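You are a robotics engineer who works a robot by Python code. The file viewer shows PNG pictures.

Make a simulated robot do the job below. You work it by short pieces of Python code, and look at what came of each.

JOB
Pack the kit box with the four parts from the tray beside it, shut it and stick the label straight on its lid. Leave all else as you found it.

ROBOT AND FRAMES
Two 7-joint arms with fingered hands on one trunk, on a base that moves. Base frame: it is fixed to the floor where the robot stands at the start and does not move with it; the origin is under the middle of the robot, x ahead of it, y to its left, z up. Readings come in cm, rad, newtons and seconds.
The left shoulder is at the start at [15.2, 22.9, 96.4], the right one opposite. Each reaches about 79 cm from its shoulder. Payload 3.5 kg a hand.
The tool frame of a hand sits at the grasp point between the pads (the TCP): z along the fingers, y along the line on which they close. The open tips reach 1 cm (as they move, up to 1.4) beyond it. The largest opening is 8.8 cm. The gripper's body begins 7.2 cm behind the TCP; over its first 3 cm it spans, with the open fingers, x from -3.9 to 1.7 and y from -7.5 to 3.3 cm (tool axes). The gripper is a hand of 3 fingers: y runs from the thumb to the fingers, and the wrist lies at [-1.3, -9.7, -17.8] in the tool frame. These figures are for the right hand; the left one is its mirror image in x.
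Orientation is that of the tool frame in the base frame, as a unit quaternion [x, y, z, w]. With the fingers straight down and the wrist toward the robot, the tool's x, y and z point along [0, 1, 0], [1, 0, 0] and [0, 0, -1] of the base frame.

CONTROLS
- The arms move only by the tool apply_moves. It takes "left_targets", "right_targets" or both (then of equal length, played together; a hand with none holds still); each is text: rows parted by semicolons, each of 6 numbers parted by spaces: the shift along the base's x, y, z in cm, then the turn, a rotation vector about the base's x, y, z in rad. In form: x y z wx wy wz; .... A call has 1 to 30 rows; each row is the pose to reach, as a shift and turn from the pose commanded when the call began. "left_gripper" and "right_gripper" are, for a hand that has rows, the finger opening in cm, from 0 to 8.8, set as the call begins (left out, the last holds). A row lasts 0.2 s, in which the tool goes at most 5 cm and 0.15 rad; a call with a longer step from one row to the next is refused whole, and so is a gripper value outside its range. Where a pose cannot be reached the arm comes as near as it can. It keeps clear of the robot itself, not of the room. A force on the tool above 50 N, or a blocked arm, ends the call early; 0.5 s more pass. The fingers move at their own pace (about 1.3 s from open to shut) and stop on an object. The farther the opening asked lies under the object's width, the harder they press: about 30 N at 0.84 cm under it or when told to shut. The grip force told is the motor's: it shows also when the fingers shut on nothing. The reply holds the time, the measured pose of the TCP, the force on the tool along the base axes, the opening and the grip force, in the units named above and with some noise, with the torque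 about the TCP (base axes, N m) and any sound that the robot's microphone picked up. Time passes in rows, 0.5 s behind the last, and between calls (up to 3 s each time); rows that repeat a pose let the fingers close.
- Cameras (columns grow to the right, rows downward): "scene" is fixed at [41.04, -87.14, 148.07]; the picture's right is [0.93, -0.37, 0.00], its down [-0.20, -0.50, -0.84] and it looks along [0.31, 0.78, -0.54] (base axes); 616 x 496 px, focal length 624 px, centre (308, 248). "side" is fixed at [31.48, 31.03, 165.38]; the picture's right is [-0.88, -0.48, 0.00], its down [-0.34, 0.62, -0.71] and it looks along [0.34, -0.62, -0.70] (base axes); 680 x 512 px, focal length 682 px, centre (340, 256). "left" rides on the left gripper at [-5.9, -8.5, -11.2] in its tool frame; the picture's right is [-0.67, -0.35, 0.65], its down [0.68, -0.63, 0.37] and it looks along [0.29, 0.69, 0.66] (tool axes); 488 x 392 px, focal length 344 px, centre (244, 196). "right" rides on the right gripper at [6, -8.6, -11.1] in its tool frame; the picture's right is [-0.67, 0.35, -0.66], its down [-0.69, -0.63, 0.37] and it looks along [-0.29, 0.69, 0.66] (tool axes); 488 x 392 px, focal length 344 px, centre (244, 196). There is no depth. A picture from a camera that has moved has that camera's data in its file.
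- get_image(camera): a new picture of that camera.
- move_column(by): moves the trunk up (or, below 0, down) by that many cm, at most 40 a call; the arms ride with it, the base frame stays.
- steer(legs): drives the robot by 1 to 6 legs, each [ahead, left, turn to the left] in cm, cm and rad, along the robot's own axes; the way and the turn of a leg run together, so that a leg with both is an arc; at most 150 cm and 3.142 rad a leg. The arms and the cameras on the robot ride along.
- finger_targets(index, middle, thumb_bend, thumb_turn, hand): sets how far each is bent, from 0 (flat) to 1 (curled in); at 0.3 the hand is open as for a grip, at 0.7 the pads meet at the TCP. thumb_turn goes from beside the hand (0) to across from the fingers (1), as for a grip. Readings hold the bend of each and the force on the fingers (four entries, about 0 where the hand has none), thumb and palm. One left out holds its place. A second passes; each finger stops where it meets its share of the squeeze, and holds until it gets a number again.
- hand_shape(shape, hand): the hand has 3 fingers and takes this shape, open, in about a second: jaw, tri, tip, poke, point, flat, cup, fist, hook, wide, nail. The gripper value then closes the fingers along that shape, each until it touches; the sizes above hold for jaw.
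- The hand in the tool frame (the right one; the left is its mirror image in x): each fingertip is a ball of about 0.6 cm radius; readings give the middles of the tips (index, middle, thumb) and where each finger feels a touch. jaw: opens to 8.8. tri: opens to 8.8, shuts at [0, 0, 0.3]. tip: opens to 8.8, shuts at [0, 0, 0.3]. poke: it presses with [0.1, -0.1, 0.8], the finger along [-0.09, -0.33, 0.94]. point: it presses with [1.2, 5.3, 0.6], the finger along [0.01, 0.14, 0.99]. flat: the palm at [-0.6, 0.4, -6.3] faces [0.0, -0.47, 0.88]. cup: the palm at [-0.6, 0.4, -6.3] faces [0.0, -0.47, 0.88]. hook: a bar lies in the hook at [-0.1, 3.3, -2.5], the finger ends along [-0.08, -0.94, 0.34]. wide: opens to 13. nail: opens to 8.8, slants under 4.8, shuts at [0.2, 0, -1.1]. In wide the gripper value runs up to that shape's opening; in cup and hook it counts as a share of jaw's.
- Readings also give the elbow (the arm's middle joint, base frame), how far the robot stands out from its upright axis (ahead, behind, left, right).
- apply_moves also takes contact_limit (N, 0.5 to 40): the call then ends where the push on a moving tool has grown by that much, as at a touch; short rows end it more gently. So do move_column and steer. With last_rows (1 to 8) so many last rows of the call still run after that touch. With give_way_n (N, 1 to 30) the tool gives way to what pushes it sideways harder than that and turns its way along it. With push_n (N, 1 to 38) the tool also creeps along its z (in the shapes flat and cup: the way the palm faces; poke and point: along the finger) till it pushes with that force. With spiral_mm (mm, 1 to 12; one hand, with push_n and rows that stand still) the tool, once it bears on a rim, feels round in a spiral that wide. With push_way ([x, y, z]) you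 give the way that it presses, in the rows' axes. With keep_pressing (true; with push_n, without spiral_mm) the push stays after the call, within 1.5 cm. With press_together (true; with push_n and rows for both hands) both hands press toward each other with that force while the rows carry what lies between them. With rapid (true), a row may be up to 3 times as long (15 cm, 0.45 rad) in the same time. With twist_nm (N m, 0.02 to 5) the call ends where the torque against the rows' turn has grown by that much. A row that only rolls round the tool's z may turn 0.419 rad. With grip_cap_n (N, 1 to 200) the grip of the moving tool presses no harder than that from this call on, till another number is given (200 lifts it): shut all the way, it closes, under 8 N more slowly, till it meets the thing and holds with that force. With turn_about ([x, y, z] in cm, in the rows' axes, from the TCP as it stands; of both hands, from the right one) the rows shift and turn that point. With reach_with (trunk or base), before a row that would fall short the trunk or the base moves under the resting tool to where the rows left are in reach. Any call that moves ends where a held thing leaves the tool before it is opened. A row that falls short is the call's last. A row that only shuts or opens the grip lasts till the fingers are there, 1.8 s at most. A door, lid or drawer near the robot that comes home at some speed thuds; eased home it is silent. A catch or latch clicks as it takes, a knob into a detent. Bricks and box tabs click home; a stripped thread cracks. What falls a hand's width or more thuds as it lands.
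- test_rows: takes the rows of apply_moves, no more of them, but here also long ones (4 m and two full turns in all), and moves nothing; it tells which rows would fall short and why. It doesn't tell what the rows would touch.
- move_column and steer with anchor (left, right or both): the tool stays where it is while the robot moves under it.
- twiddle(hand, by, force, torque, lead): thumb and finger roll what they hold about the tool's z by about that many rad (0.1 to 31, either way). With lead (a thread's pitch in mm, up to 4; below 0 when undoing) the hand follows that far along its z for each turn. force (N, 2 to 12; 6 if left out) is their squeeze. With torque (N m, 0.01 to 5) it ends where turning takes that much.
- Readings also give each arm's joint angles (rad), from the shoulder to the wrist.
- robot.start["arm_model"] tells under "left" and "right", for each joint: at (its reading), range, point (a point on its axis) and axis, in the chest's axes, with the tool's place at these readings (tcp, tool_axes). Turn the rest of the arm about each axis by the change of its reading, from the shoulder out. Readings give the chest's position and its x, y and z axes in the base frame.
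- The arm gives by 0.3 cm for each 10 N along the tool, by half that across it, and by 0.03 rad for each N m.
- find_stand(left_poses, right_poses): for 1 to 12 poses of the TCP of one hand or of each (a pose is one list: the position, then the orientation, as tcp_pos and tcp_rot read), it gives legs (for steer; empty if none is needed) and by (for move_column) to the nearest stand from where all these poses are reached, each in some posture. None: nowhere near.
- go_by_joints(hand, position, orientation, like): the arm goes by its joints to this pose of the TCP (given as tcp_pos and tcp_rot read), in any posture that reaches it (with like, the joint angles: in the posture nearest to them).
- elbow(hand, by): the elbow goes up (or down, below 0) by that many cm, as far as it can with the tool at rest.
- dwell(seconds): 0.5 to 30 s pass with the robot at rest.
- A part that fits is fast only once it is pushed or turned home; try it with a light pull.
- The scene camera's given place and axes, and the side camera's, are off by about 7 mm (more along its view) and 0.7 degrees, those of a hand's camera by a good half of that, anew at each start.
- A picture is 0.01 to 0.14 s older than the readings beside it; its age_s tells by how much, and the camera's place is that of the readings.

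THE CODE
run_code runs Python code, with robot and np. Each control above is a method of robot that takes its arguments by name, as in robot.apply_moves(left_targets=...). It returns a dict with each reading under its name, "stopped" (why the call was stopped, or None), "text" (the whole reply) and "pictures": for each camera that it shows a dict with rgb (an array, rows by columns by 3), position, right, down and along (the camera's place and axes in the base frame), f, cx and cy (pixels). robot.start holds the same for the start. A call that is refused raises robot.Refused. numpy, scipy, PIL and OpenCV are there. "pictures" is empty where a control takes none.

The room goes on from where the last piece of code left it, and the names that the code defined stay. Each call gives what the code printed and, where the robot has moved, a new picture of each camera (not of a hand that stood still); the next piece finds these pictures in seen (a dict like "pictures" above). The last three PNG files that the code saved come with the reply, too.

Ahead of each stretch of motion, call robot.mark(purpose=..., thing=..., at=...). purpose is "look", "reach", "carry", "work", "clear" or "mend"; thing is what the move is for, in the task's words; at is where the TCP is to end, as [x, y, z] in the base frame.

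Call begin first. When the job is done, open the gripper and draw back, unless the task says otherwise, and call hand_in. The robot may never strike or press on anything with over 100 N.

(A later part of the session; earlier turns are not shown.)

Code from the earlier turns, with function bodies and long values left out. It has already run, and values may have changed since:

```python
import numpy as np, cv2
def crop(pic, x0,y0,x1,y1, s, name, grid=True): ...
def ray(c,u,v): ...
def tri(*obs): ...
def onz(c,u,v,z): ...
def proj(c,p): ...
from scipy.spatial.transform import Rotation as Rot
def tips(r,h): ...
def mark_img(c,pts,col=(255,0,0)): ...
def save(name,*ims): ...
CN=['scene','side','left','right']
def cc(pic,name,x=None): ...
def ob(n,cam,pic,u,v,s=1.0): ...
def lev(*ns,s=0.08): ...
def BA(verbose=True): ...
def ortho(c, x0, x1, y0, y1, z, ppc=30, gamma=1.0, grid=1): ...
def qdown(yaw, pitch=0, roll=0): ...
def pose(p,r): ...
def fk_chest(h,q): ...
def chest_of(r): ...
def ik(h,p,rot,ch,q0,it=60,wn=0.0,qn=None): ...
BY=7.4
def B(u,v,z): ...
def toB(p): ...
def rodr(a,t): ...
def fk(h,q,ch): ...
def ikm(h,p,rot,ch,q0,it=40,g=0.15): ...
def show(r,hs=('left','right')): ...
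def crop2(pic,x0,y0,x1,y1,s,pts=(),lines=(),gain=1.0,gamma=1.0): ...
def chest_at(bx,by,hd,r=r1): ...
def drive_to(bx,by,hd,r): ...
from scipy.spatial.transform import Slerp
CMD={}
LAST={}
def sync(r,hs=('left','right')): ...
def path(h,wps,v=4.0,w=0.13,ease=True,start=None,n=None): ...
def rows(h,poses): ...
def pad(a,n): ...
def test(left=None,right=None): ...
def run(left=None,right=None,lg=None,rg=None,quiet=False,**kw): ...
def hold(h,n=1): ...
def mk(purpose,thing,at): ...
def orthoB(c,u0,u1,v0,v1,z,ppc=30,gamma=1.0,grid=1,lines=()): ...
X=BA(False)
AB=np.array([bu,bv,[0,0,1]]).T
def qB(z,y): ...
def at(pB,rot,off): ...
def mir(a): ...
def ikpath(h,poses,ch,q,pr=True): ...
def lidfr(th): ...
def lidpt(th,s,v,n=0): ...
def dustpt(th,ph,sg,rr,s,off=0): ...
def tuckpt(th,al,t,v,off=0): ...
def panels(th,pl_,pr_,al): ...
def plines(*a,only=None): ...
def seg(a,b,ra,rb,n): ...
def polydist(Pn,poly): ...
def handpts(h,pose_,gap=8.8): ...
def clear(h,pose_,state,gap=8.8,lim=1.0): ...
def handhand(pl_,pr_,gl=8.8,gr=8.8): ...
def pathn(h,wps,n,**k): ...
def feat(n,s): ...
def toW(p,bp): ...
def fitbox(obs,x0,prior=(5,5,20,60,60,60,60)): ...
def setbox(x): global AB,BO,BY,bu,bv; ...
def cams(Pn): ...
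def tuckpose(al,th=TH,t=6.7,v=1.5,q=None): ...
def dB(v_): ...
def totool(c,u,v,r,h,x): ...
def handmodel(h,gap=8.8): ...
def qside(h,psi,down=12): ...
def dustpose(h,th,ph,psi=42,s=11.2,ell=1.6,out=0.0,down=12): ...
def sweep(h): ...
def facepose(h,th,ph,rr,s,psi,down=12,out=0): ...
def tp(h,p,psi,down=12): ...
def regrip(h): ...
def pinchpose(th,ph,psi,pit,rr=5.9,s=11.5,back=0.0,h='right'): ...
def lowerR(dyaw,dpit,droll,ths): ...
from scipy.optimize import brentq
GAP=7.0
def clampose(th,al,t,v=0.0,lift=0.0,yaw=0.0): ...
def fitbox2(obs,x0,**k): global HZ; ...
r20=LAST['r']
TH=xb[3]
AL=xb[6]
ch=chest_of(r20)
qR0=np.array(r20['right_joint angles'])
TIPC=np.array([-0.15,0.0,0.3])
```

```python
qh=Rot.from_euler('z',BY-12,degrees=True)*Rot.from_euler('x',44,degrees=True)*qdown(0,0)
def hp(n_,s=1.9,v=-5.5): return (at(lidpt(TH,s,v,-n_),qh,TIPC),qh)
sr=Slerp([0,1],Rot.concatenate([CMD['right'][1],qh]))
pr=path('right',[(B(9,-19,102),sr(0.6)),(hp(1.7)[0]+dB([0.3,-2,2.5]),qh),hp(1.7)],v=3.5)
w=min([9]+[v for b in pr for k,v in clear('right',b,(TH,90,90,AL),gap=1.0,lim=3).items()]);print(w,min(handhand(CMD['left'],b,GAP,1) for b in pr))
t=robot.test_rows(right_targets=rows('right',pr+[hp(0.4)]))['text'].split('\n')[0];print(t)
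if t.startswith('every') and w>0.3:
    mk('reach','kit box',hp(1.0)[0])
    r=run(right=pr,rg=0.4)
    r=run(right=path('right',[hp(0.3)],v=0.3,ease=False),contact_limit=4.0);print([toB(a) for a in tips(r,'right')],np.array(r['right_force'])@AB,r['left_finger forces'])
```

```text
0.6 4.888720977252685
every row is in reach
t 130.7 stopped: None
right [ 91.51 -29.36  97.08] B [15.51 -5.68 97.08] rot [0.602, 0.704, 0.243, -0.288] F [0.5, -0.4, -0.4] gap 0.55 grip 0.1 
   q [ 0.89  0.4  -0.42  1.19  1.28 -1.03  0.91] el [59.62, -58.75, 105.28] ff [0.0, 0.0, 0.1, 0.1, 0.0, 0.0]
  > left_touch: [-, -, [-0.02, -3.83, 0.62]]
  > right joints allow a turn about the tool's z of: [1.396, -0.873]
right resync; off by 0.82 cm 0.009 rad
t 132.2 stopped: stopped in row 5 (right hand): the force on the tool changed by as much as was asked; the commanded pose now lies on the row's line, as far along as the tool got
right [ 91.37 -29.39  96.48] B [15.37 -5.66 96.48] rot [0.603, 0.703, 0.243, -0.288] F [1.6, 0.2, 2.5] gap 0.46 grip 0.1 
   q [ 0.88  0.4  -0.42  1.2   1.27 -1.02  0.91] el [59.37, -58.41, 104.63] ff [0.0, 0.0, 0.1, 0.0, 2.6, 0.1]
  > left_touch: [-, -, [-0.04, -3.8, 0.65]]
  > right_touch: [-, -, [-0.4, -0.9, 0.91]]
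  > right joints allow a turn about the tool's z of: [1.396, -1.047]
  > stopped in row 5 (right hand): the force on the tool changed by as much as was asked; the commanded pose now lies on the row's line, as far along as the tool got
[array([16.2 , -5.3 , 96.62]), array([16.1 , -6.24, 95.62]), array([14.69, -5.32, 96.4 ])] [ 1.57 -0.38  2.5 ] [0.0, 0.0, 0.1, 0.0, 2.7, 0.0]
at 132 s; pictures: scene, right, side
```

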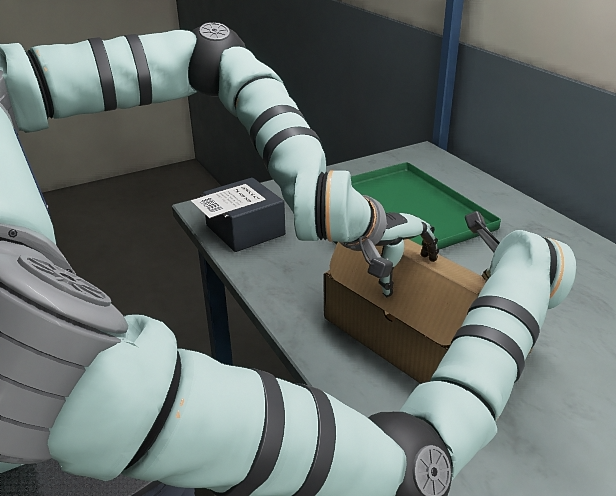

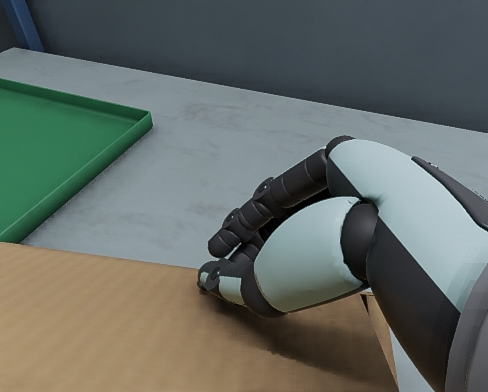

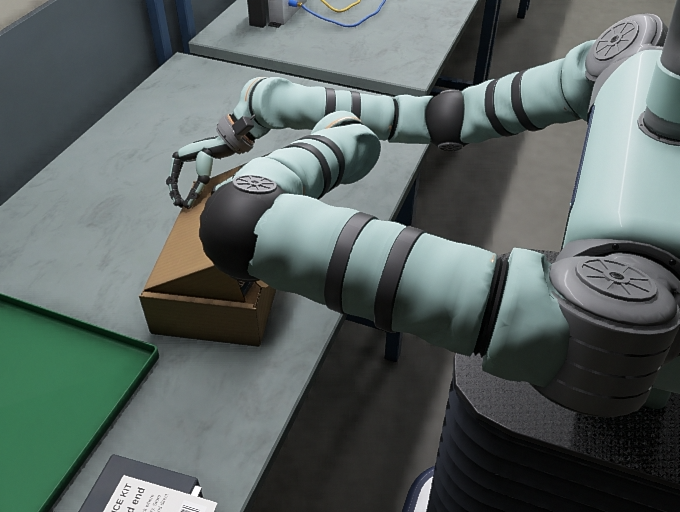

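```python
r21=LAST['r']
Lm=(np.array(r21['left_tcp_pos']),Rot.from_quat(r21['left_tcp_rot']));THB=np.array(r21['left_fingertips'][2]);FNG=np.mean(r21['left_fingertips'][:2],0)
bias=CMD['left'][0]-Lm[0];print('bias',bias@AB,THB,FNG)
def clam2(th,al,t,nf=0.9,off=0.58,v=-0.2):
    a=tuckpt(th,al,t,v,off);D_=np.linalg.norm((FNG-THB)[1:])
    s=brentq(lambda s:np.linalg.norm(lidpt(th,s,v,-nf)-a)-D_,2,15.9);b=lidpt(th,s,v,-nf)
    y=(b-a)/np.linalg.norm(b-a);z=np.array([y[2],0,-y[0]]);q=qB(z,y)
    return (at(a,q,THB)+bias,q)
print(toB(clam2(TH,AL,5.02,0.78)[0]),toB(CMD['left'][0]))
pl=[clam2(TH,AL,5.02,0.8)]+[clam2(th,al,5.0) for th,al in [(30.8,93),(31.2,98),(31.5,103),(31.5,107),(31.5,110)]]
o,es,en=lidfr(TH)
pr=[(CMD['right'][0]+dB(en*0.18),qh)]
mk('work','tuck flap of the kit box',pl[-1][0])
r=run(left=pl,right=pr);print([toB(a) for a in tips(r,'left')],'want',tuckpt(31.5,110,5,0,0.58),np.array(r['left_force'])@AB,np.array(r['right_force'])@AB)
```

```text
bias [-0.01  0.12 -0.5 ] [-0.03 -4.23  0.21] [0.19 4.12 0.36]
[ 3.49 -0.05 99.17] [ 3.36 -0.14 99.24]
t 133.9 stopped: None
left [ 79.71 -27.81  99.13] B [ 5.01 -0.07 99.13] rot [0.565, 0.818, 0.088, 0.06] F [-4.6, -2.0, 0.0] gap 7.05 grip 0.1 
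   q [ 1.64  0.39 -1.58  1.61  1.32 -1.83  2.51] el [59.51, -4.76, 123.46] ff [0.0, 0.0, 0.0, 0.0, 4.2, 0.1]
right [ 91.17 -29.2   96.48] B [15.25 -5.41 96.48] rot [0.604, 0.702, 0.247, -0.284] F [4.1, 1.3, 5.7] gap 0.54 grip 0.0 
   q [ 0.87  0.4  -0.43  1.21  1.24 -1.02  0.93] el [58.99, -58.69, 104.06] ff [0.0, 0.0, 0.0, 0.0, 7.7, 0.0]
  > left_touch: [-, -, [0.04, -3.98, 0.43]]
  > right_touch: [-, -, [-0.46, -0.74, 0.85]]
  > left joints allow a turn about the tool's z of: [1.396, -0.524]
  > right joints allow a turn about the tool's z of: [1.396, -1.047]
[array([ 9.17, -0.58, 99.6 ]), array([ 9.07,  0.84, 99.7 ]), array([ 0.67, -0.08, 97.93])] want [ 1.14  0.   97.9 ] [-5.01 -0.25  0.  ] [ 4.3  -0.23  5.7 ]
at 134 s; pictures: scene, left, side
```

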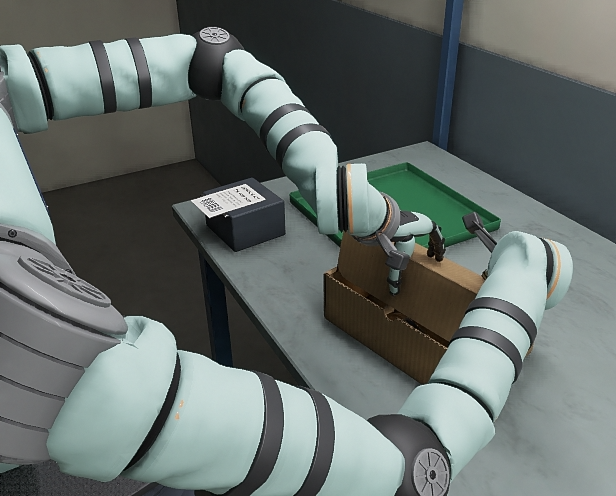

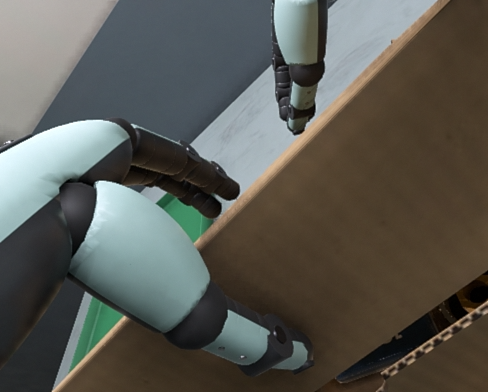

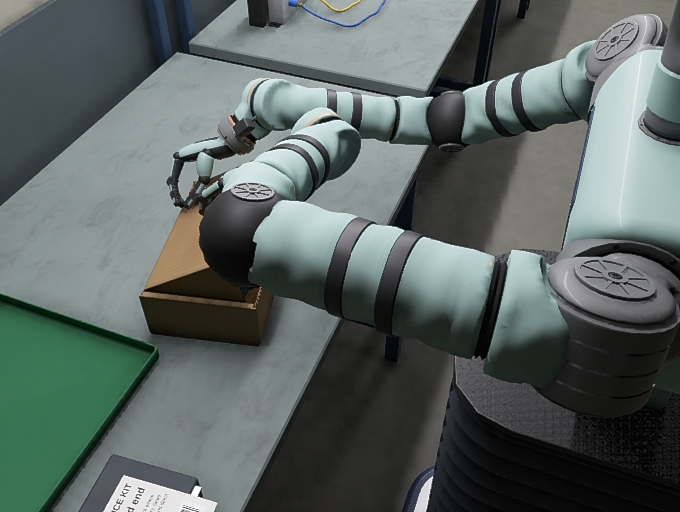

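```python
r22=LAST['r'];P22={k:robot.get_image(camera=k)['pictures'][k] for k in CN};C=cams(P22)
s_,d_,l_=C['scene'],C['side'],C['left']
save('a.png',crop2(s_,310,220,500,400,5.5,gamma=0.55,lines=plines(31,90,90,105,only=('tuck',))))
save('b.png',crop2(d_,200,250,290,350,8,gamma=0.5),crop2(s_,315,250,415,350,8,gamma=0.5))
save('c.png',crop2(l_,260,220,488,392,4.5,gamma=0.5,lines=plines(31,90,90,105,only=('tuck','front'))))
```

```text
at 134 s; pictures: a.png, b.png, c.png
```

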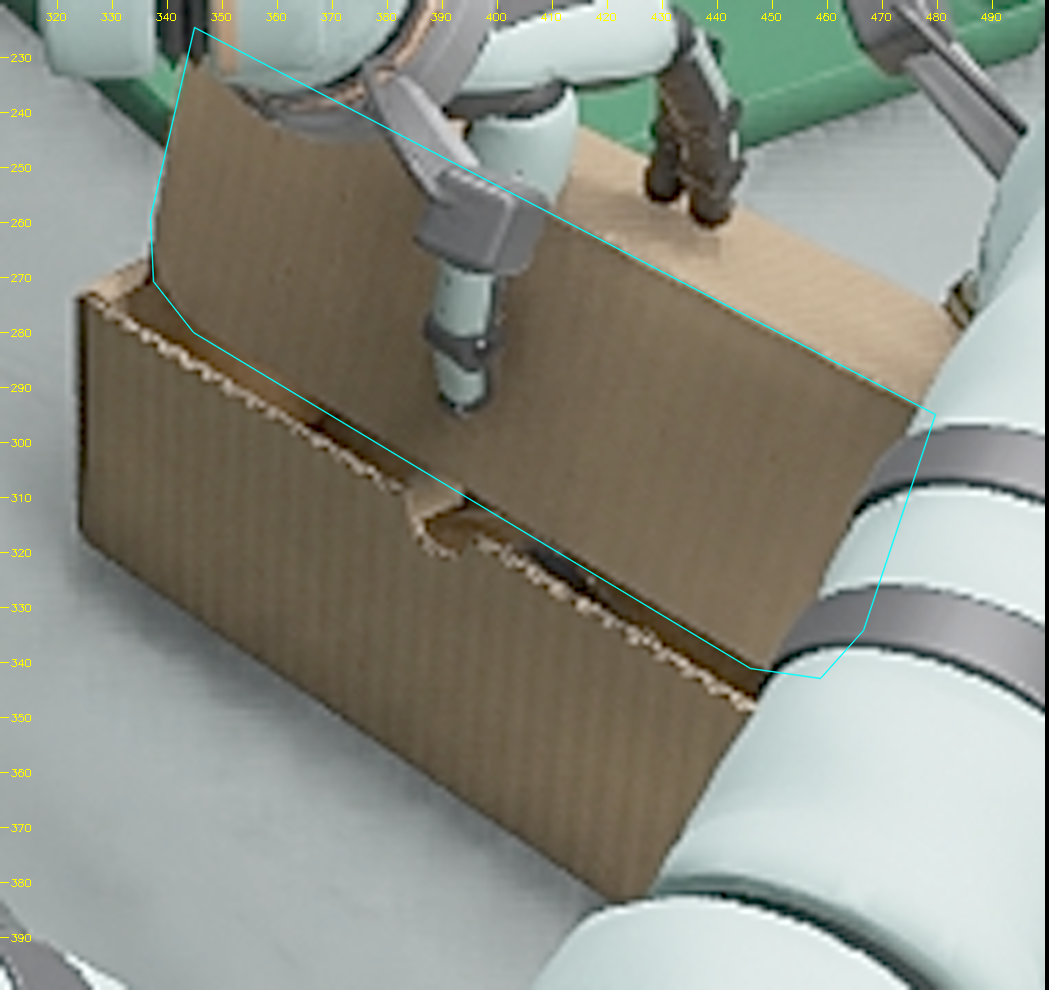

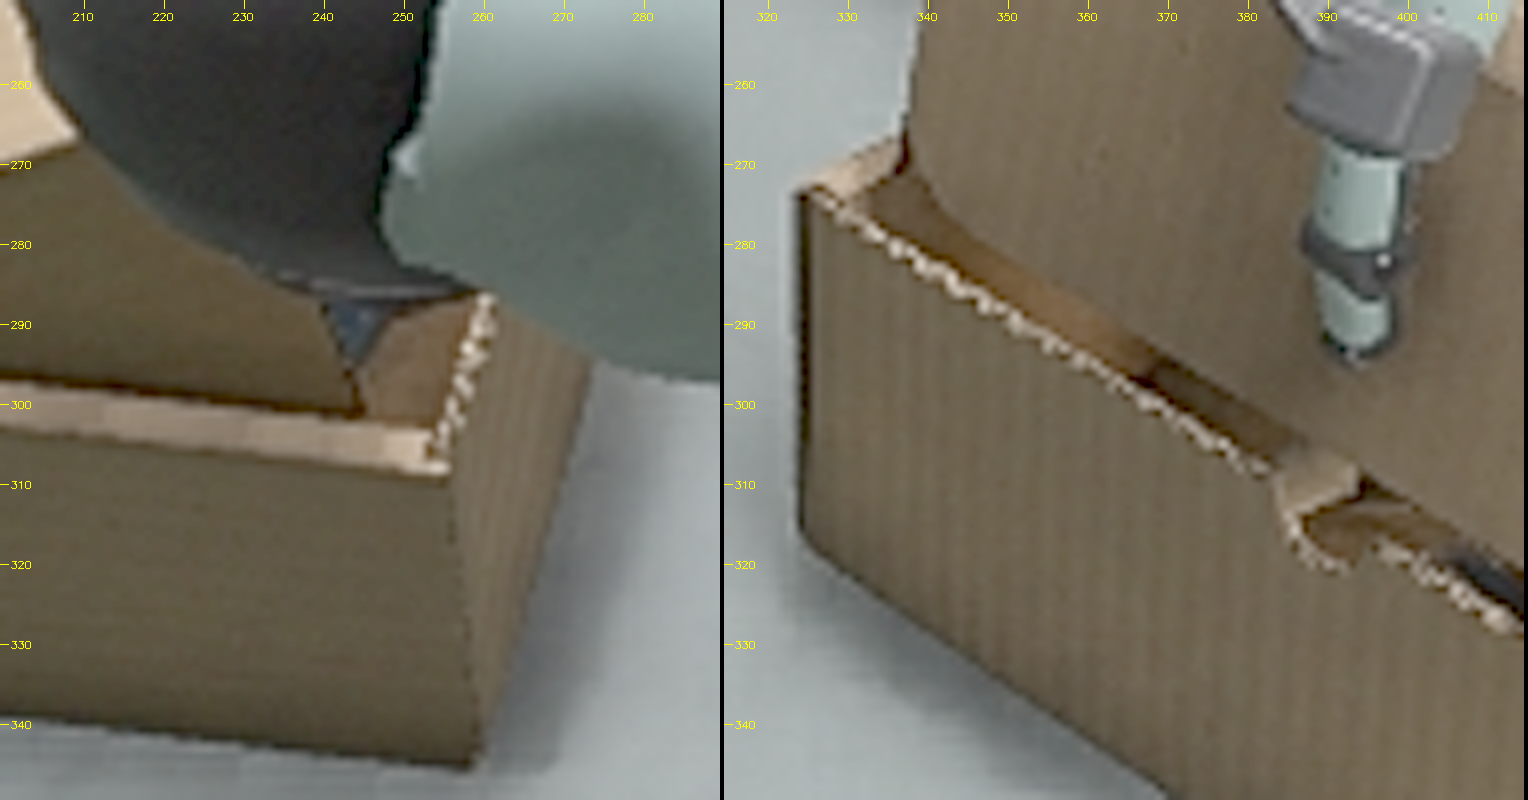

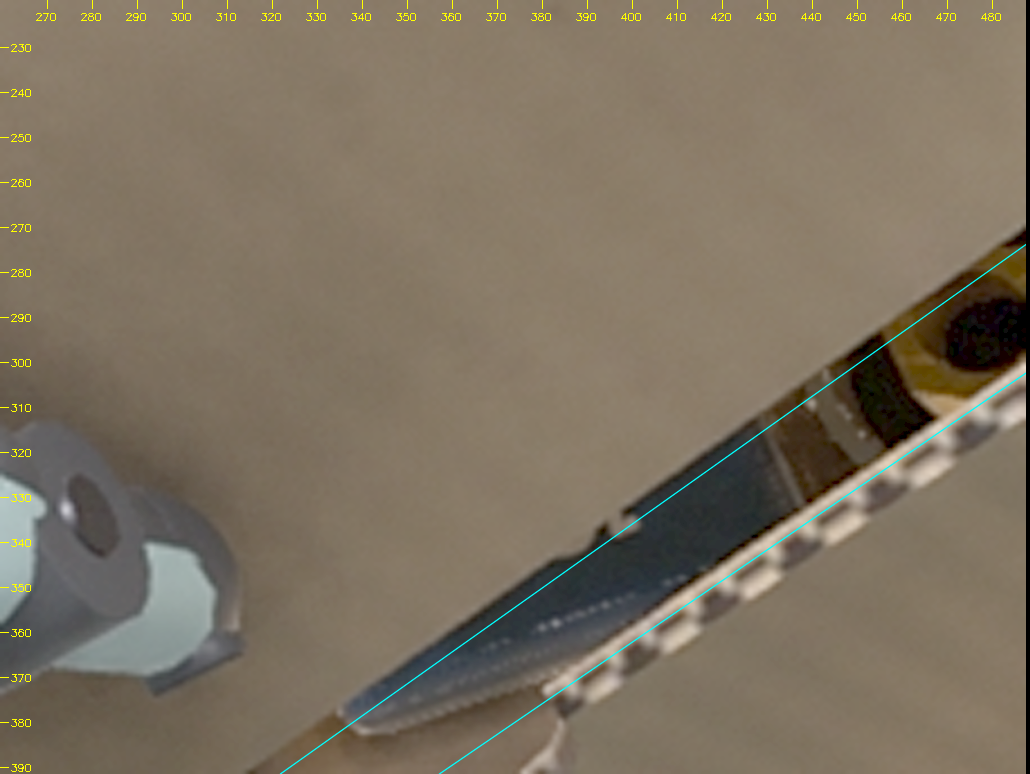

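```python
sq=[(31.3,113,0.9),(30.3,114,0.8),(29,114,0.72),(27.5,113.5,0.7),(26,113,0.7),(24.3,112,0.7)]
pl=[clam2(th,al,5.0,nf) for th,al,nf in sq]
pr=[(CMD['right'][0]+dB(lidpt(th,2.4,0)-lidpt(31,2.4,0)),qh) for th,al,nf in sq]
print(clear('left',(pl[-1][0]-bias,pl[-1][1]),(24.3,90,90,112),gap=GAP,lim=1.5))
t=robot.test_rows(left_targets=rows('left',pl),right_targets=rows('right',pr))['text'].split('\n')[0];print(t)
if t.startswith('every'):
    r=run(left=pl,right=pr,contact_limit=7.0);print([toB(a) for a in tips(r,'left')],np.array(r['left_force'])@AB,np.array(r['right_force'])@AB)
```

```text
{'fing/lid': -0.1, 'thumb/lid': 0.6, 'thumb/tuck': -0.4, 'thumb/front': 1.0}
every row is in reach
t 135.6 stopped: None
left [ 79.64 -27.96  97.39] B [ 4.89 -0.19 97.39] rot [0.562, 0.813, 0.124, 0.085] F [-2.4, -0.4, 0.9] gap 6.85 grip 0.1 
   q [ 1.61  0.35 -1.64  1.62  1.23 -1.89  2.62] el [59.21, -5.62, 121.98] ff [0.3, 0.4, 0.0, 0.0, 3.1, 0.1]
right [ 91.26 -29.36  96.36] B [15.28 -5.59 96.36] rot [0.604, 0.702, 0.249, -0.284] F [6.1, 1.4, 8.3] gap 0.57 grip 0.1 
   q [ 0.86  0.4  -0.43  1.22  1.24 -1.01  0.92] el [58.96, -58.7, 104.18] ff [0.0, 0.2, 0.1, 0.0, 10.3, 0.1]
  > left_touch: [[-0.48, 3.76, 0.63], [0.91, 3.73, 0.7], [0.06, -3.59, 0.41]]
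  > right_touch: [-, -, [-0.47, -0.86, 0.92]]
  > left joints allow a turn about the tool's z of: [1.396, -0.349]
  > right joints allow a turn about the tool's z of: [1.396, -1.047]
[array([ 8.88, -0.72, 98.34]), array([ 8.89,  0.72, 98.32]), array([ 0.99, -0.24, 96.04])] [-2.39  0.47  0.9 ] [ 6.2  -0.84  8.3 ]
at 136 s; pictures: scene, left, side
```

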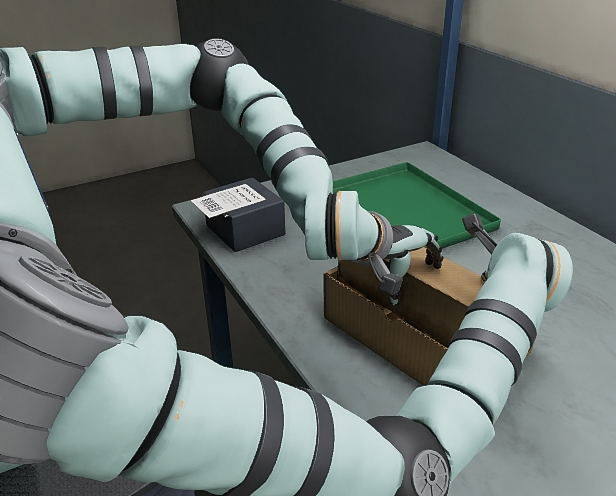

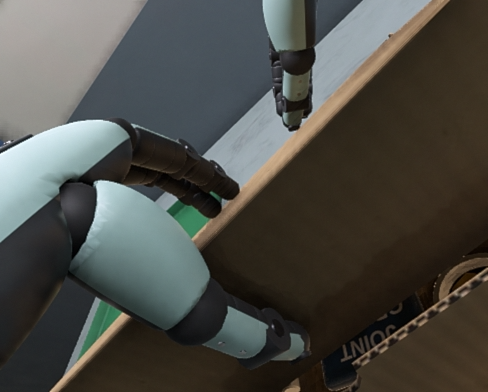

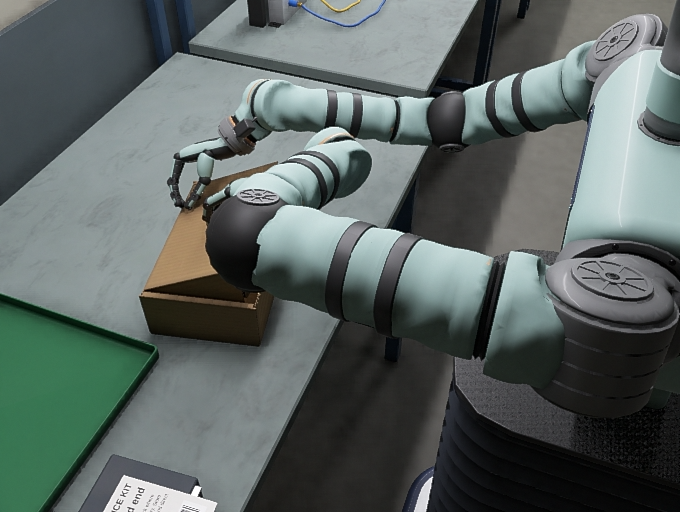

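```python
FO=np.array([0.27,4.94,0.23])
def presspose(th,s,n,pit,v=0.0):
    q=qdown(BY,pit);return (at(lidpt(th,s,v,n),q,FO)+bias*0.6,q)
pl=[presspose(23.5,9.2,-0.95,19),presspose(23.5,10.8,-1.0,14),presspose(23.5,12.2,-0.95,9),presspose(23,12.8,-0.8,6)]
for a in pl: print(toB(a[0]),toB(a[0]-bias*0.6+a[1].apply([0,-5,0.1])),clear('left',(a[0]-bias*0.6,a[1]),(23.5,90,90,103),lim=1.2))
print(toB(CMD['left'][0]))
pr=path('right',[(CMD['right'][0]+dB([0.3,-1,2.2]),qh),(B(13,-17,102.5),qh)],n=5)
pl2=[presspose(th,12.8,-0.72,6) for th in (20,17,14,11,8,5,3,1.5,0,-1.5,-3)]
t=robot.test_rows(left_targets=rows('left',pl+pl2),right_targets=rows('right',pad(pr,len(pl+pl2))))['text'].split('\n')[0];print(t)
if t.startswith('every'):
    mk('work','lid of the kit box',pl2[-3][0])
    r=run(left=pl,right=pr,lg=8.8)
    r=run(left=pl2,contact_limit=11.0);print([toB(a) for a in tips(r,'left')],np.array(r['left_force'])@AB)
```

```text
[ 3.49 -0.2  97.2 ] [-1.2  -0.27 95.78] {'fing/lid': 0.2, 'thumb/tuck': 1.1, 'thumb/front': 0.8}
[ 1.94 -0.2  98.3 ] [-2.88 -0.27 97.29] {'fing/lid': 0.3}
[ 0.57 -0.2  99.24] [-4.35 -0.27 98.66] {'fing/lid': 0.2}
[-0.11 -0.2  99.5 ] [-5.07 -0.27 99.18] {'fing/lid': -0.0}
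[ 4.95 -0.05 96.91]
every row is in reach
t 137.5 stopped: None
left [ 74.99 -29.79 100.19] B [ -0.1   -0.26 100.19] rot [0.569, 0.821, 0.044, 0.03] F [0.7, 0.3, 0.4] gap 8.28 grip 0.0 
   q [ 1.66  0.39 -1.53  1.73  1.5  -1.95  2.62] el [59.52, -5.28, 124.36] ff [0.1, 0.1, 0.1, 0.0, 0.1, 0.0]
right [ 93.   -40.62 102.65] B [ 12.94 -16.74 102.65] rot [0.605, 0.702, 0.246, -0.284] F [-0.2, -0.4, -0.9] gap 0.43 grip 0.1 
   q [ 0.86  0.63 -0.3   1.27  1.55 -1.2   0.85] el [59.07, -65.52, 107.51] ff [0.1, 0.1, 0.0, 0.1, 0.1, 0.0]
  > left joints allow a turn about the tool's z of: [3.665, -0.349]
  > right joints allow a turn about the tool's z of: [1.571, -1.047]
t 140.6 stopped: None
left [ 73.74 -30.23  94.5 ] B [-1.43 -0.23 94.5 ] rot [0.57, 0.82, 0.048, 0.033] F [-0.9, -0.8, 6.6] gap 8.14 grip 0.0 
   q [ 1.57  0.33 -1.61  1.71  1.38 -1.92  2.68] el [59.51, -6.06, 120.65] ff [0.0, 6.5, 0.0, 0.1, 0.1, 0.0]
  > left_touch: [-, [0.77, 5.17, 0.98], -]
  > left joints allow a turn about the tool's z of: [1.396, -0.349]
[array([ 3.48, -0.74, 94.83]), array([ 3.5 ,  0.68, 94.76]), array([-6.37, -0.19, 93.8 ])] [-1.12 -0.43  6.6 ]
at 141 s; pictures: scene, right, left, side
```

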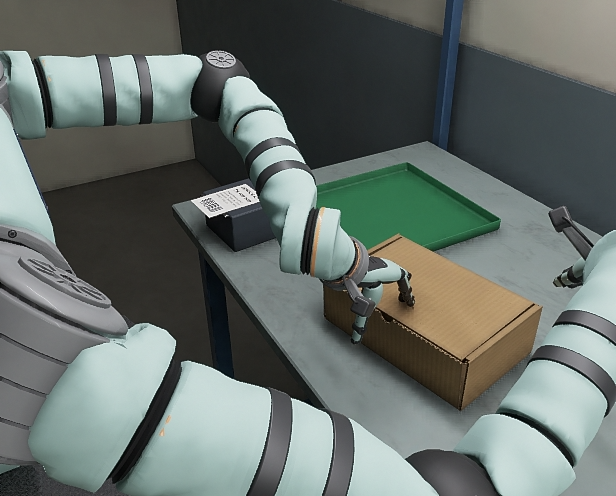

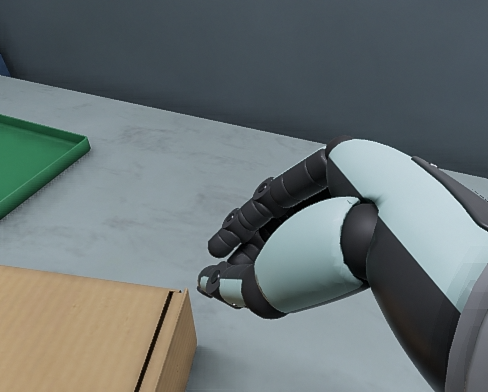

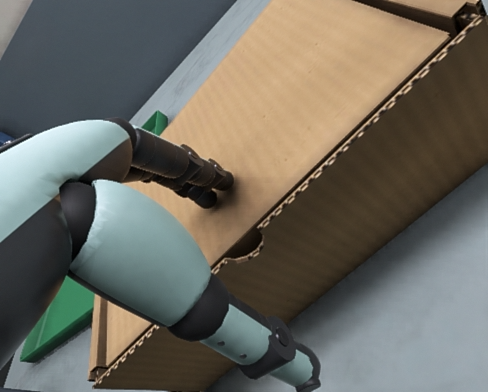

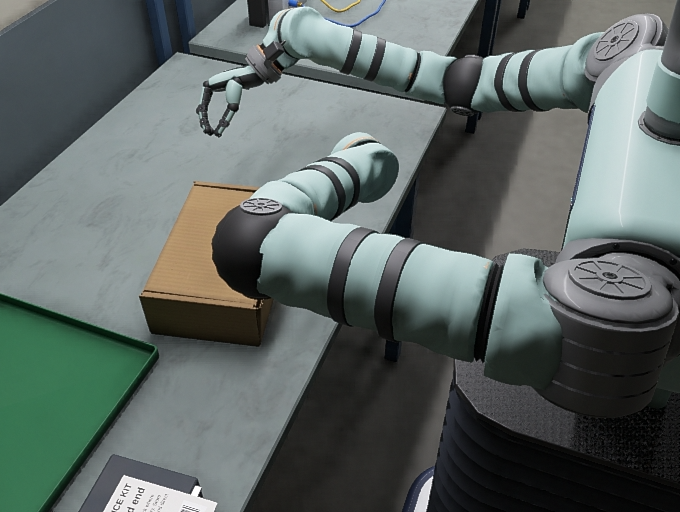

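```python
r23=LAST['r'];P23=dict(seen)
LBc=0.5*(X['lbFL']+X['lbFR']);LBd=0.5*(X['lbBL']+X['lbBR'])-LBc;LYAW=np.degrees(np.arctan2(LBd[1],LBd[0]));print(LBc,LBd,LYAW,np.linalg.norm(LBd))
lu=np.array([np.cos(np.radians(LYAW)),np.sin(np.radians(LYAW)),0]);lv=np.array([-lu[1],lu[0],0])
ZL=93.5
def qlab(yaw,beta): return qdown(yaw,90-beta)
PIN=np.array([0.05,-0.15,0.3])
def labpose(d,dz=0,beta=15):
    q=qlab(LYAW,beta);return (np.array([LBc[0],LBc[1],ZL+dz])+d*lu-q.apply(PIN),q)
def placepose(u,h,beta=15):
    q=qlab(BY,beta);return (B(u,0,94.5+h)-q.apply(PIN),q)
ch=chest_of(r23)
for beta in (15,28):
    w=[(CMD['left'][0]+[0,0,3.5],CMD['left'][1]),([68,-19,103],qdown(17,28)),([58,0,101],qdown(13,55)),labpose(-6,1.0,beta),labpose(-2.5,0,beta)]
    pl=path('left',w,v=4.2,w=0.135);print(beta,len(pl))
    t=robot.test_rows(left_targets=rows('left',pl))['text'].split('\n')[0];print(t)
    more=[labpose(1,0,beta),labpose(-1,5,beta),(np.array([64,-12,101.]),qlab(16,beta)),placepose(3.2,6,beta),placepose(3.2,2.5,beta)]
    t=robot.test_rows(left_targets=rows('left',pl+more))['text'].split('\n')[0];print(t)
    ikpath('left',[('w',np.array(a),b) for a,b in w+more],ch,np.array(r23['left_joint angles']))
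```

```text
[58.32 10.93 93.69] [11.16  2.37  0.09] 11.978793755403352 11.404848930768255
15 16
left hand would fall short: row 7, 8, 9, 10, 11, 12, 13, 14, 15, 16 (row 7: joint 4 at its end (1 is at the shoulder); short by 1.9 cm and 0.035 rad; another posture of the arm reaches the last pose; with reach_with the robot looks for a place from which the rows are in reach)
left hand would fall short: row 7, 8, 9, 10, 11, 12, 13, 14, 15, 16, 17, 18, 19 (row 7: joint 4 at its end (1 is at the shoulder); short by 1.9 cm and 0.035 rad; another posture of the arm reaches the last pose; with reach_with the robot looks for a place from which the rows are in reach)
   left w [ 1.58  0.36 -1.53  1.72  1.44 -1.97  2.64] err 0.0 (0.0) mg 0.36 (0.36) el [ -6.22  28.01 121.33] wr [-12.97   1.1  114.  ]
   left w [ 1.37  0.68 -1.48  2.34  1.39 -2.68  3.  ] err 1.5 (1.5) mg 0.00 (0.00) el [ -5.62  39.39 118.17] wr [-19.65  14.66 114.16]
   left w [ 0.54  1.43 -1.52  2.51 -0.4  -1.99  2.61] err 4.5 (7.1) mg 0.00 (0.00) el [-22.13  63.09 116.21] wr [-25.31  37.56 103.26]
   left w [-0.24  1.31 -0.93  2.05 -1.13 -1.85  3.  ] err 1.1 (1.1) mg 0.00 (0.00) el [-34.23  65.77 111.95] wr [-26.83  48.85  89.96]
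   left w [-0.24  1.21 -0.79  1.97 -1.22 -1.64  2.99] err 0.0 (0.0) mg 0.01 (0.01) el [-34.9   64.85 109.41] wr [-23.37  48.33  88.96]
   left w [-0.21  1.14 -0.68  1.91 -1.29 -1.47  2.93] err 0.0 (0.0) mg 0.07 (0.07) el [-34.75  63.92 107.51] wr [-19.91  47.8   88.96]
   left w [-0.39  1.21 -0.49  2.12 -1.28 -1.4   2.84] err 0.0 (0.0) mg 0.16 (0.16) el [-37.47  65.49 110.65] wr [-21.89  48.1   93.96]
   left w [ 0.01  0.52 -0.87  2.19 -1.27 -1.32  1.94] err 0.0 (0.0) mg 0.32 (0.26) el [-34.02  49.81  94.21] wr [-23.66  23.14  96.24]
   left w [ 0.51 -0.05 -0.93  1.43 -1.16 -1.54  1.99] err 0.0 (0.0) mg 0.35 (0.35) el [-24.61  28.83  95.  ] wr [-16.75   1.25  95.96]
   left w [ 0.53 -0.04 -0.99  1.31 -1.12 -1.63  2.14] err 0.0 (0.0) mg 0.36 (0.36) el [-24.15  28.84  95.2 ] wr [-16.75   1.25  92.46]
28 16
left hand would fall short: row 7, 8, 9, 10, 11, 12, 13, 14, 15, 16 (row 7: joint 4 at its end (1 is at the shoulder); short by 1.9 cm and 0.035 rad; another posture of the arm reaches the last pose; with reach_with the robot looks for a place from which the rows are in reach)
left hand would fall short: row 7, 8, 9, 10, 11, 12, 13, 14, 15, 16, 17, 18, 19 (row 7: joint 4 at its end (1 is at the shoulder); short by 1.9 cm and 0.035 rad; another posture of the arm reaches the last pose; with reach_with the robot looks for a place from which the rows are in reach)
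   left w [ 1.58  0.36 -1.53  1.72  1.44 -1.97  2.64] err 0.0 (0.0) mg 0.36 (0.36) el [ -6.22  28.01 121.33] wr [-12.97   1.1  114.  ]
   left w [ 1.37  0.68 -1.48  2.34  1.39 -2.68  3.  ] err 1.5 (1.5) mg 0.00 (0.00) el [ -5.62  39.39 118.17] wr [-19.65  14.66 114.16]
   left w [ 0.54  1.43 -1.52  2.51 -0.4  -1.99  2.61] err 4.5 (7.1) mg 0.00 (0.00) el [-22.13  63.09 116.21] wr [-25.31  37.56 103.26]
   left w [-0.1   1.51 -1.12  2.23 -0.91 -1.8   2.97] err 0.0 (0.0) mg 0.03 (0.02) el [-30.94  66.46 117.01] wr [-27.34  48.93  94.57]
   left w [-0.15  1.42 -0.93  2.15 -0.96 -1.59  2.88] err 0.0 (0.0) mg 0.12 (0.12) el [-31.74  66.17 114.69] wr [-23.88  48.41  93.57]
   left w [-0.16  1.34 -0.77  2.09 -1.   -1.4   2.79] err 0.0 (0.0) mg 0.21 (0.21) el [-32.24  65.71 112.69] wr [-20.42  47.88  93.57]
   left w [-0.39  1.43 -0.53  2.27 -0.96 -1.38  2.73] err 0.0 (0.0) mg 0.24 (0.24) el [-34.54  66.96 116.55] wr [-22.39  48.18  98.57]
   left w [ 0.1   0.58 -0.92  2.34 -0.83 -1.49  1.74] err 0.0 (0.0) mg 0.17 (0.09) el [-30.87  50.51  95.08] wr [-24.22  23.19 100.79]
   left w [ 0.58 -0.02 -0.95  1.57 -0.77 -1.66  1.84] err 0.0 (0.0) mg 0.38 (0.32) el [-22.68  29.03  95.85] wr [-17.26   1.25 100.57]
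   left w [ 0.59  0.   -1.02  1.48 -0.75 -1.7   1.98] err 0.0 (0.0) mg 0.40 (0.40) el [-22.38  29.45  95.88] wr [-17.26   1.25  97.07]
at 141 s; pictures: scene, side
```

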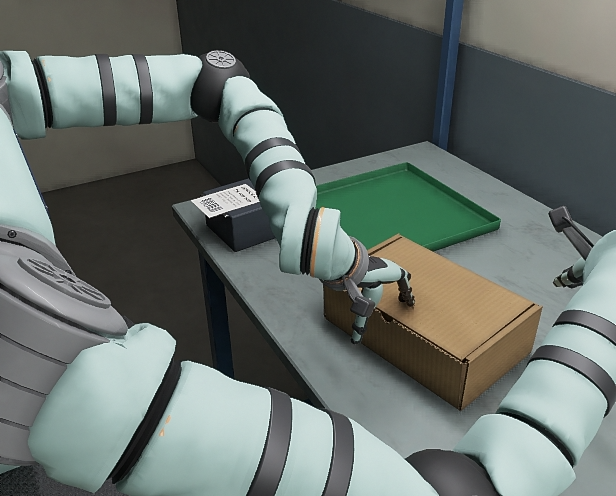

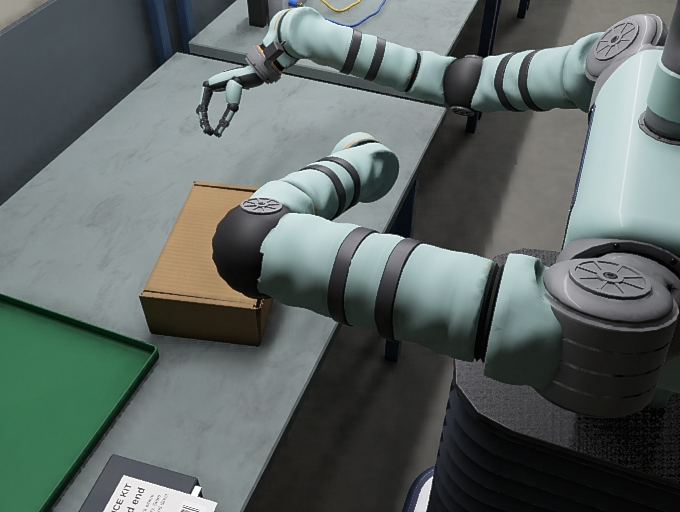

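```python
import inspect
pics={k:robot.get_image(camera=k)['pictures'][k] for k in CN}
from PIL import Image
Image.fromarray(pics['scene']['rgb']).resize((1232,992),Image.LANCZOS).save('a_scene.png')
Image.fromarray(pics['side']['rgb']).resize((1360,1024),Image.LANCZOS).save('a_side.png')
Image.fromarray(np.hstack([pics['left']['rgb'],pics['right']['rgb']])).save('a_hands.png')
print(PIN, LBc, LYAW, ZL)
print(LAST['r']['text'])
```

```text
[ 0.05 -0.15  0.3 ] [58.32 10.93 93.69] 11.978793755403352 93.5
time_s: 140.6
left_tcp_pos: [73.74, -30.23, 94.5]
left_tcp_rot: [0.57, 0.82, 0.048, 0.033]
left_force: [-0.9, -0.8, 6.6]
left_wrist_torque: [0.16, -0.3, -0.03]
left_finger_gap: 8.14
left_grasp_force: 0.0
left_shape: jaw
left_bend: [0.3, 0.31, 0.34, 0.97]
left_finger forces: [0.0, 6.5, 0.0, 0.1, 0.1, 0.0]
left_fingertips: [[-0.49, 4.91, 0.24], [0.93, 4.92, 0.31], [0.02, -4.99, 0.12]]
left_touch: [-, [0.77, 5.17, 0.98], -]
left_joint angles: [1.571, 0.328, -1.606, 1.707, 1.379, -1.922, 2.676]
left_elbow: [59.51, -6.06, 120.65]
right_tcp_pos: [92.92, -40.57, 102.59]
right_tcp_rot: [0.605, 0.702, 0.246, -0.284]
right_force: [0.4, 0.2, -0.1]
right_wrist_torque: [0.02, 0.04, 0.02]
right_finger_gap: 0.43
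right_grasp_force: 0.0
right_shape: jaw
right_bend: [0.69, 0.69, 0.69, 1.0]
right_finger forces: [0.0, 0.1, 0.1, 0.1, 0.0, 0.0]
right_fingertips: [[0.47, 0.74, 0.26], [-0.9, 0.84, 0.31], [-0.05, -0.88, 0.28]]
right_joint angles: [0.866, 0.628, -0.3, 1.271, 1.545, -1.204, 0.848]
right_elbow: [59.16, -65.29, 107.23]
left joints allow a turn about the tool's z of: [1.396, -0.349]
trunk travel left (down, up): [-29.4, 16.0]
robot x, y, heading: [27.27, -31.81, 0.13]
stands out: [68.3, 24.0, 30.2, 44.7]
chest position: [26.56, -32.18, 121.78]
chest axes: [[0.9892, 0.1279, -0.072], [-0.1282, 0.9918, 0.0013], [0.0716, 0.008, 0.9974]]
at 141 s; pictures: a_scene.png, a_side.png, a_hands.png
```

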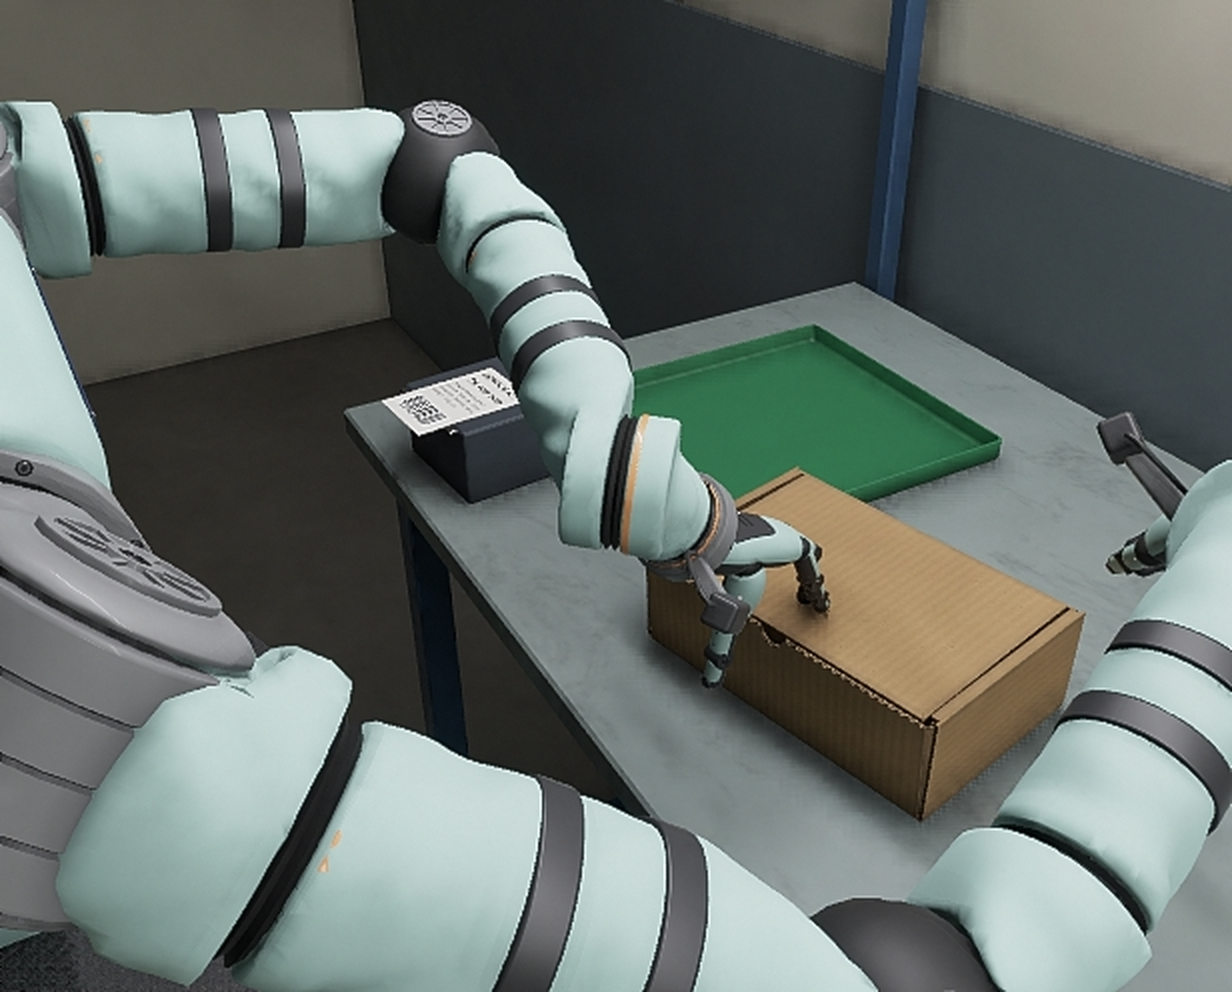

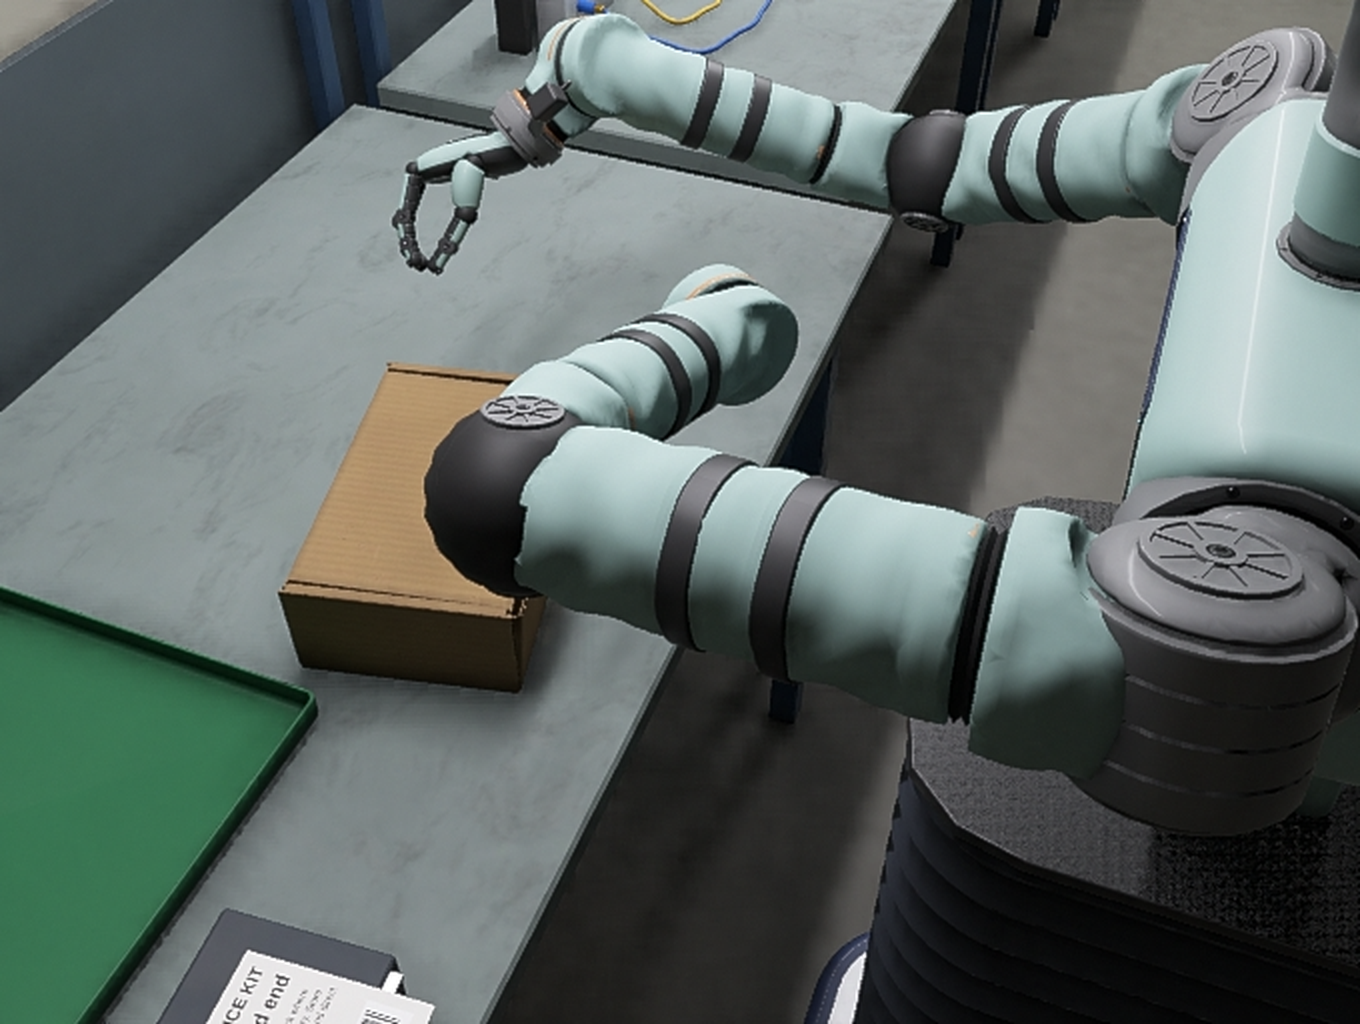

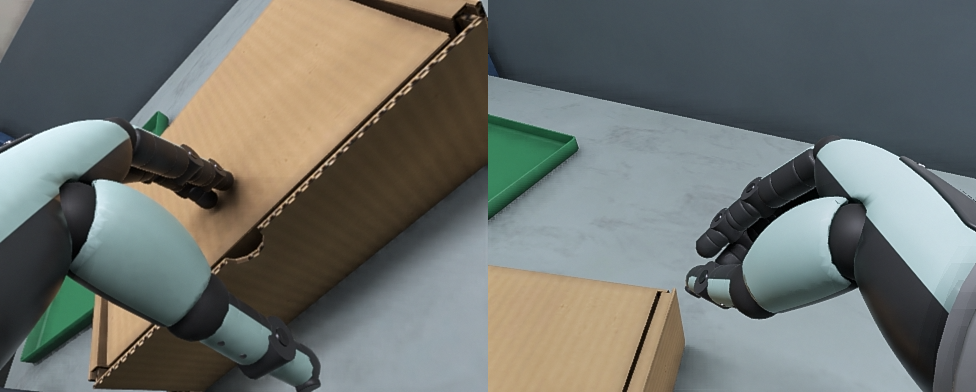

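```python
r=LAST['r']
am=robot.start['arm_model']['left']
print(am if not isinstance(am,dict) else {k:(v if k!='joints' else [j['range'] for j in v]) for k,v in am.items()})
print(labpose(-3.5,0,28)[0], labpose(-3.5,0,28)[1].as_matrix().round(2))
print(qdown(LYAW,62).as_matrix().round(2))
print(labpose(1.0,0,28)[0], placepose(3.3,2,28)[0])
print(CMD['left'][0])
wp=[(B(-1.4,-0.2,98.5),qdown(BY,12)),(np.array([72,-15,103.]),qdown(17,45)),(np.array([64,1,101.]),qdown(13,62)),(np.array([56,8,97.]),qdown(12,62)),labpose(-3.5,0,28)]
P=path('left',wp)
print(len(P))
t=test(left=P)
print(t)
```

```text
{'at': [2.877, 1.08542, -1.49959, 1.81218, 2.49739, -1.98985, 1.9806], 'range': [[-1.15192, 2.96706], [-0.40143, 2.56563], [-2.56563, 2.56563], [0.03491, 2.51327], [-2.86234, 2.86234], [-2.86234, 2.86234], [-3.00197, 3.00197]], 'point': [[3.62, 17.39, -0.01], [4.13, 22.98, 3.73], [5.78, 27.26, 11.51], [9.94, 34.72, 31.0], [11.14, 26.59, 35.94], [12.44, 7.77, 40.64], [17.29, 7.77, 38.04]], 'axis': [[0.0007, -0.9556, -0.2947], [-0.9662, -0.0767, 0.2463], [-0.1819, -0.4745, -0.8613], [0.9767, 0.014, -0.214], [-0.0668, 0.9681, -0.2416], [-0.8157, 0.3444, -0.4649], [-0.8819, 0.0001, 0.4715]], 'slides': [False, False, False, False, False, False, False], 'tcp': [28.7, 6.5, 28.58], 'tool_axes': [[-0.0003, 1.0, -0.0009], [0.9073, 0.0007, 0.4205], [0.4205, -0.0007, -0.9073]]}
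[54.72 10.12 93.77] [[-0.21  0.46  0.86]
 [ 0.98  0.1   0.18]
 [-0.    0.88 -0.47]]
[[-0.21  0.46  0.86]
 [ 0.98  0.1   0.18]
 [-0.    0.88 -0.47]]
[59.12 11.05 93.77] [ 77.92 -28.46  96.77]
[ 73.7  -30.21  93.81]
16
test: every row is in reach
left fingertips at the last pose, as now bent (base frame): [[57.2, 10.1, 98.5], [57.0, 11.5, 98.5], [52.5, 9.6, 89.8]]
None
at 141 s; pictures: scene, side
```

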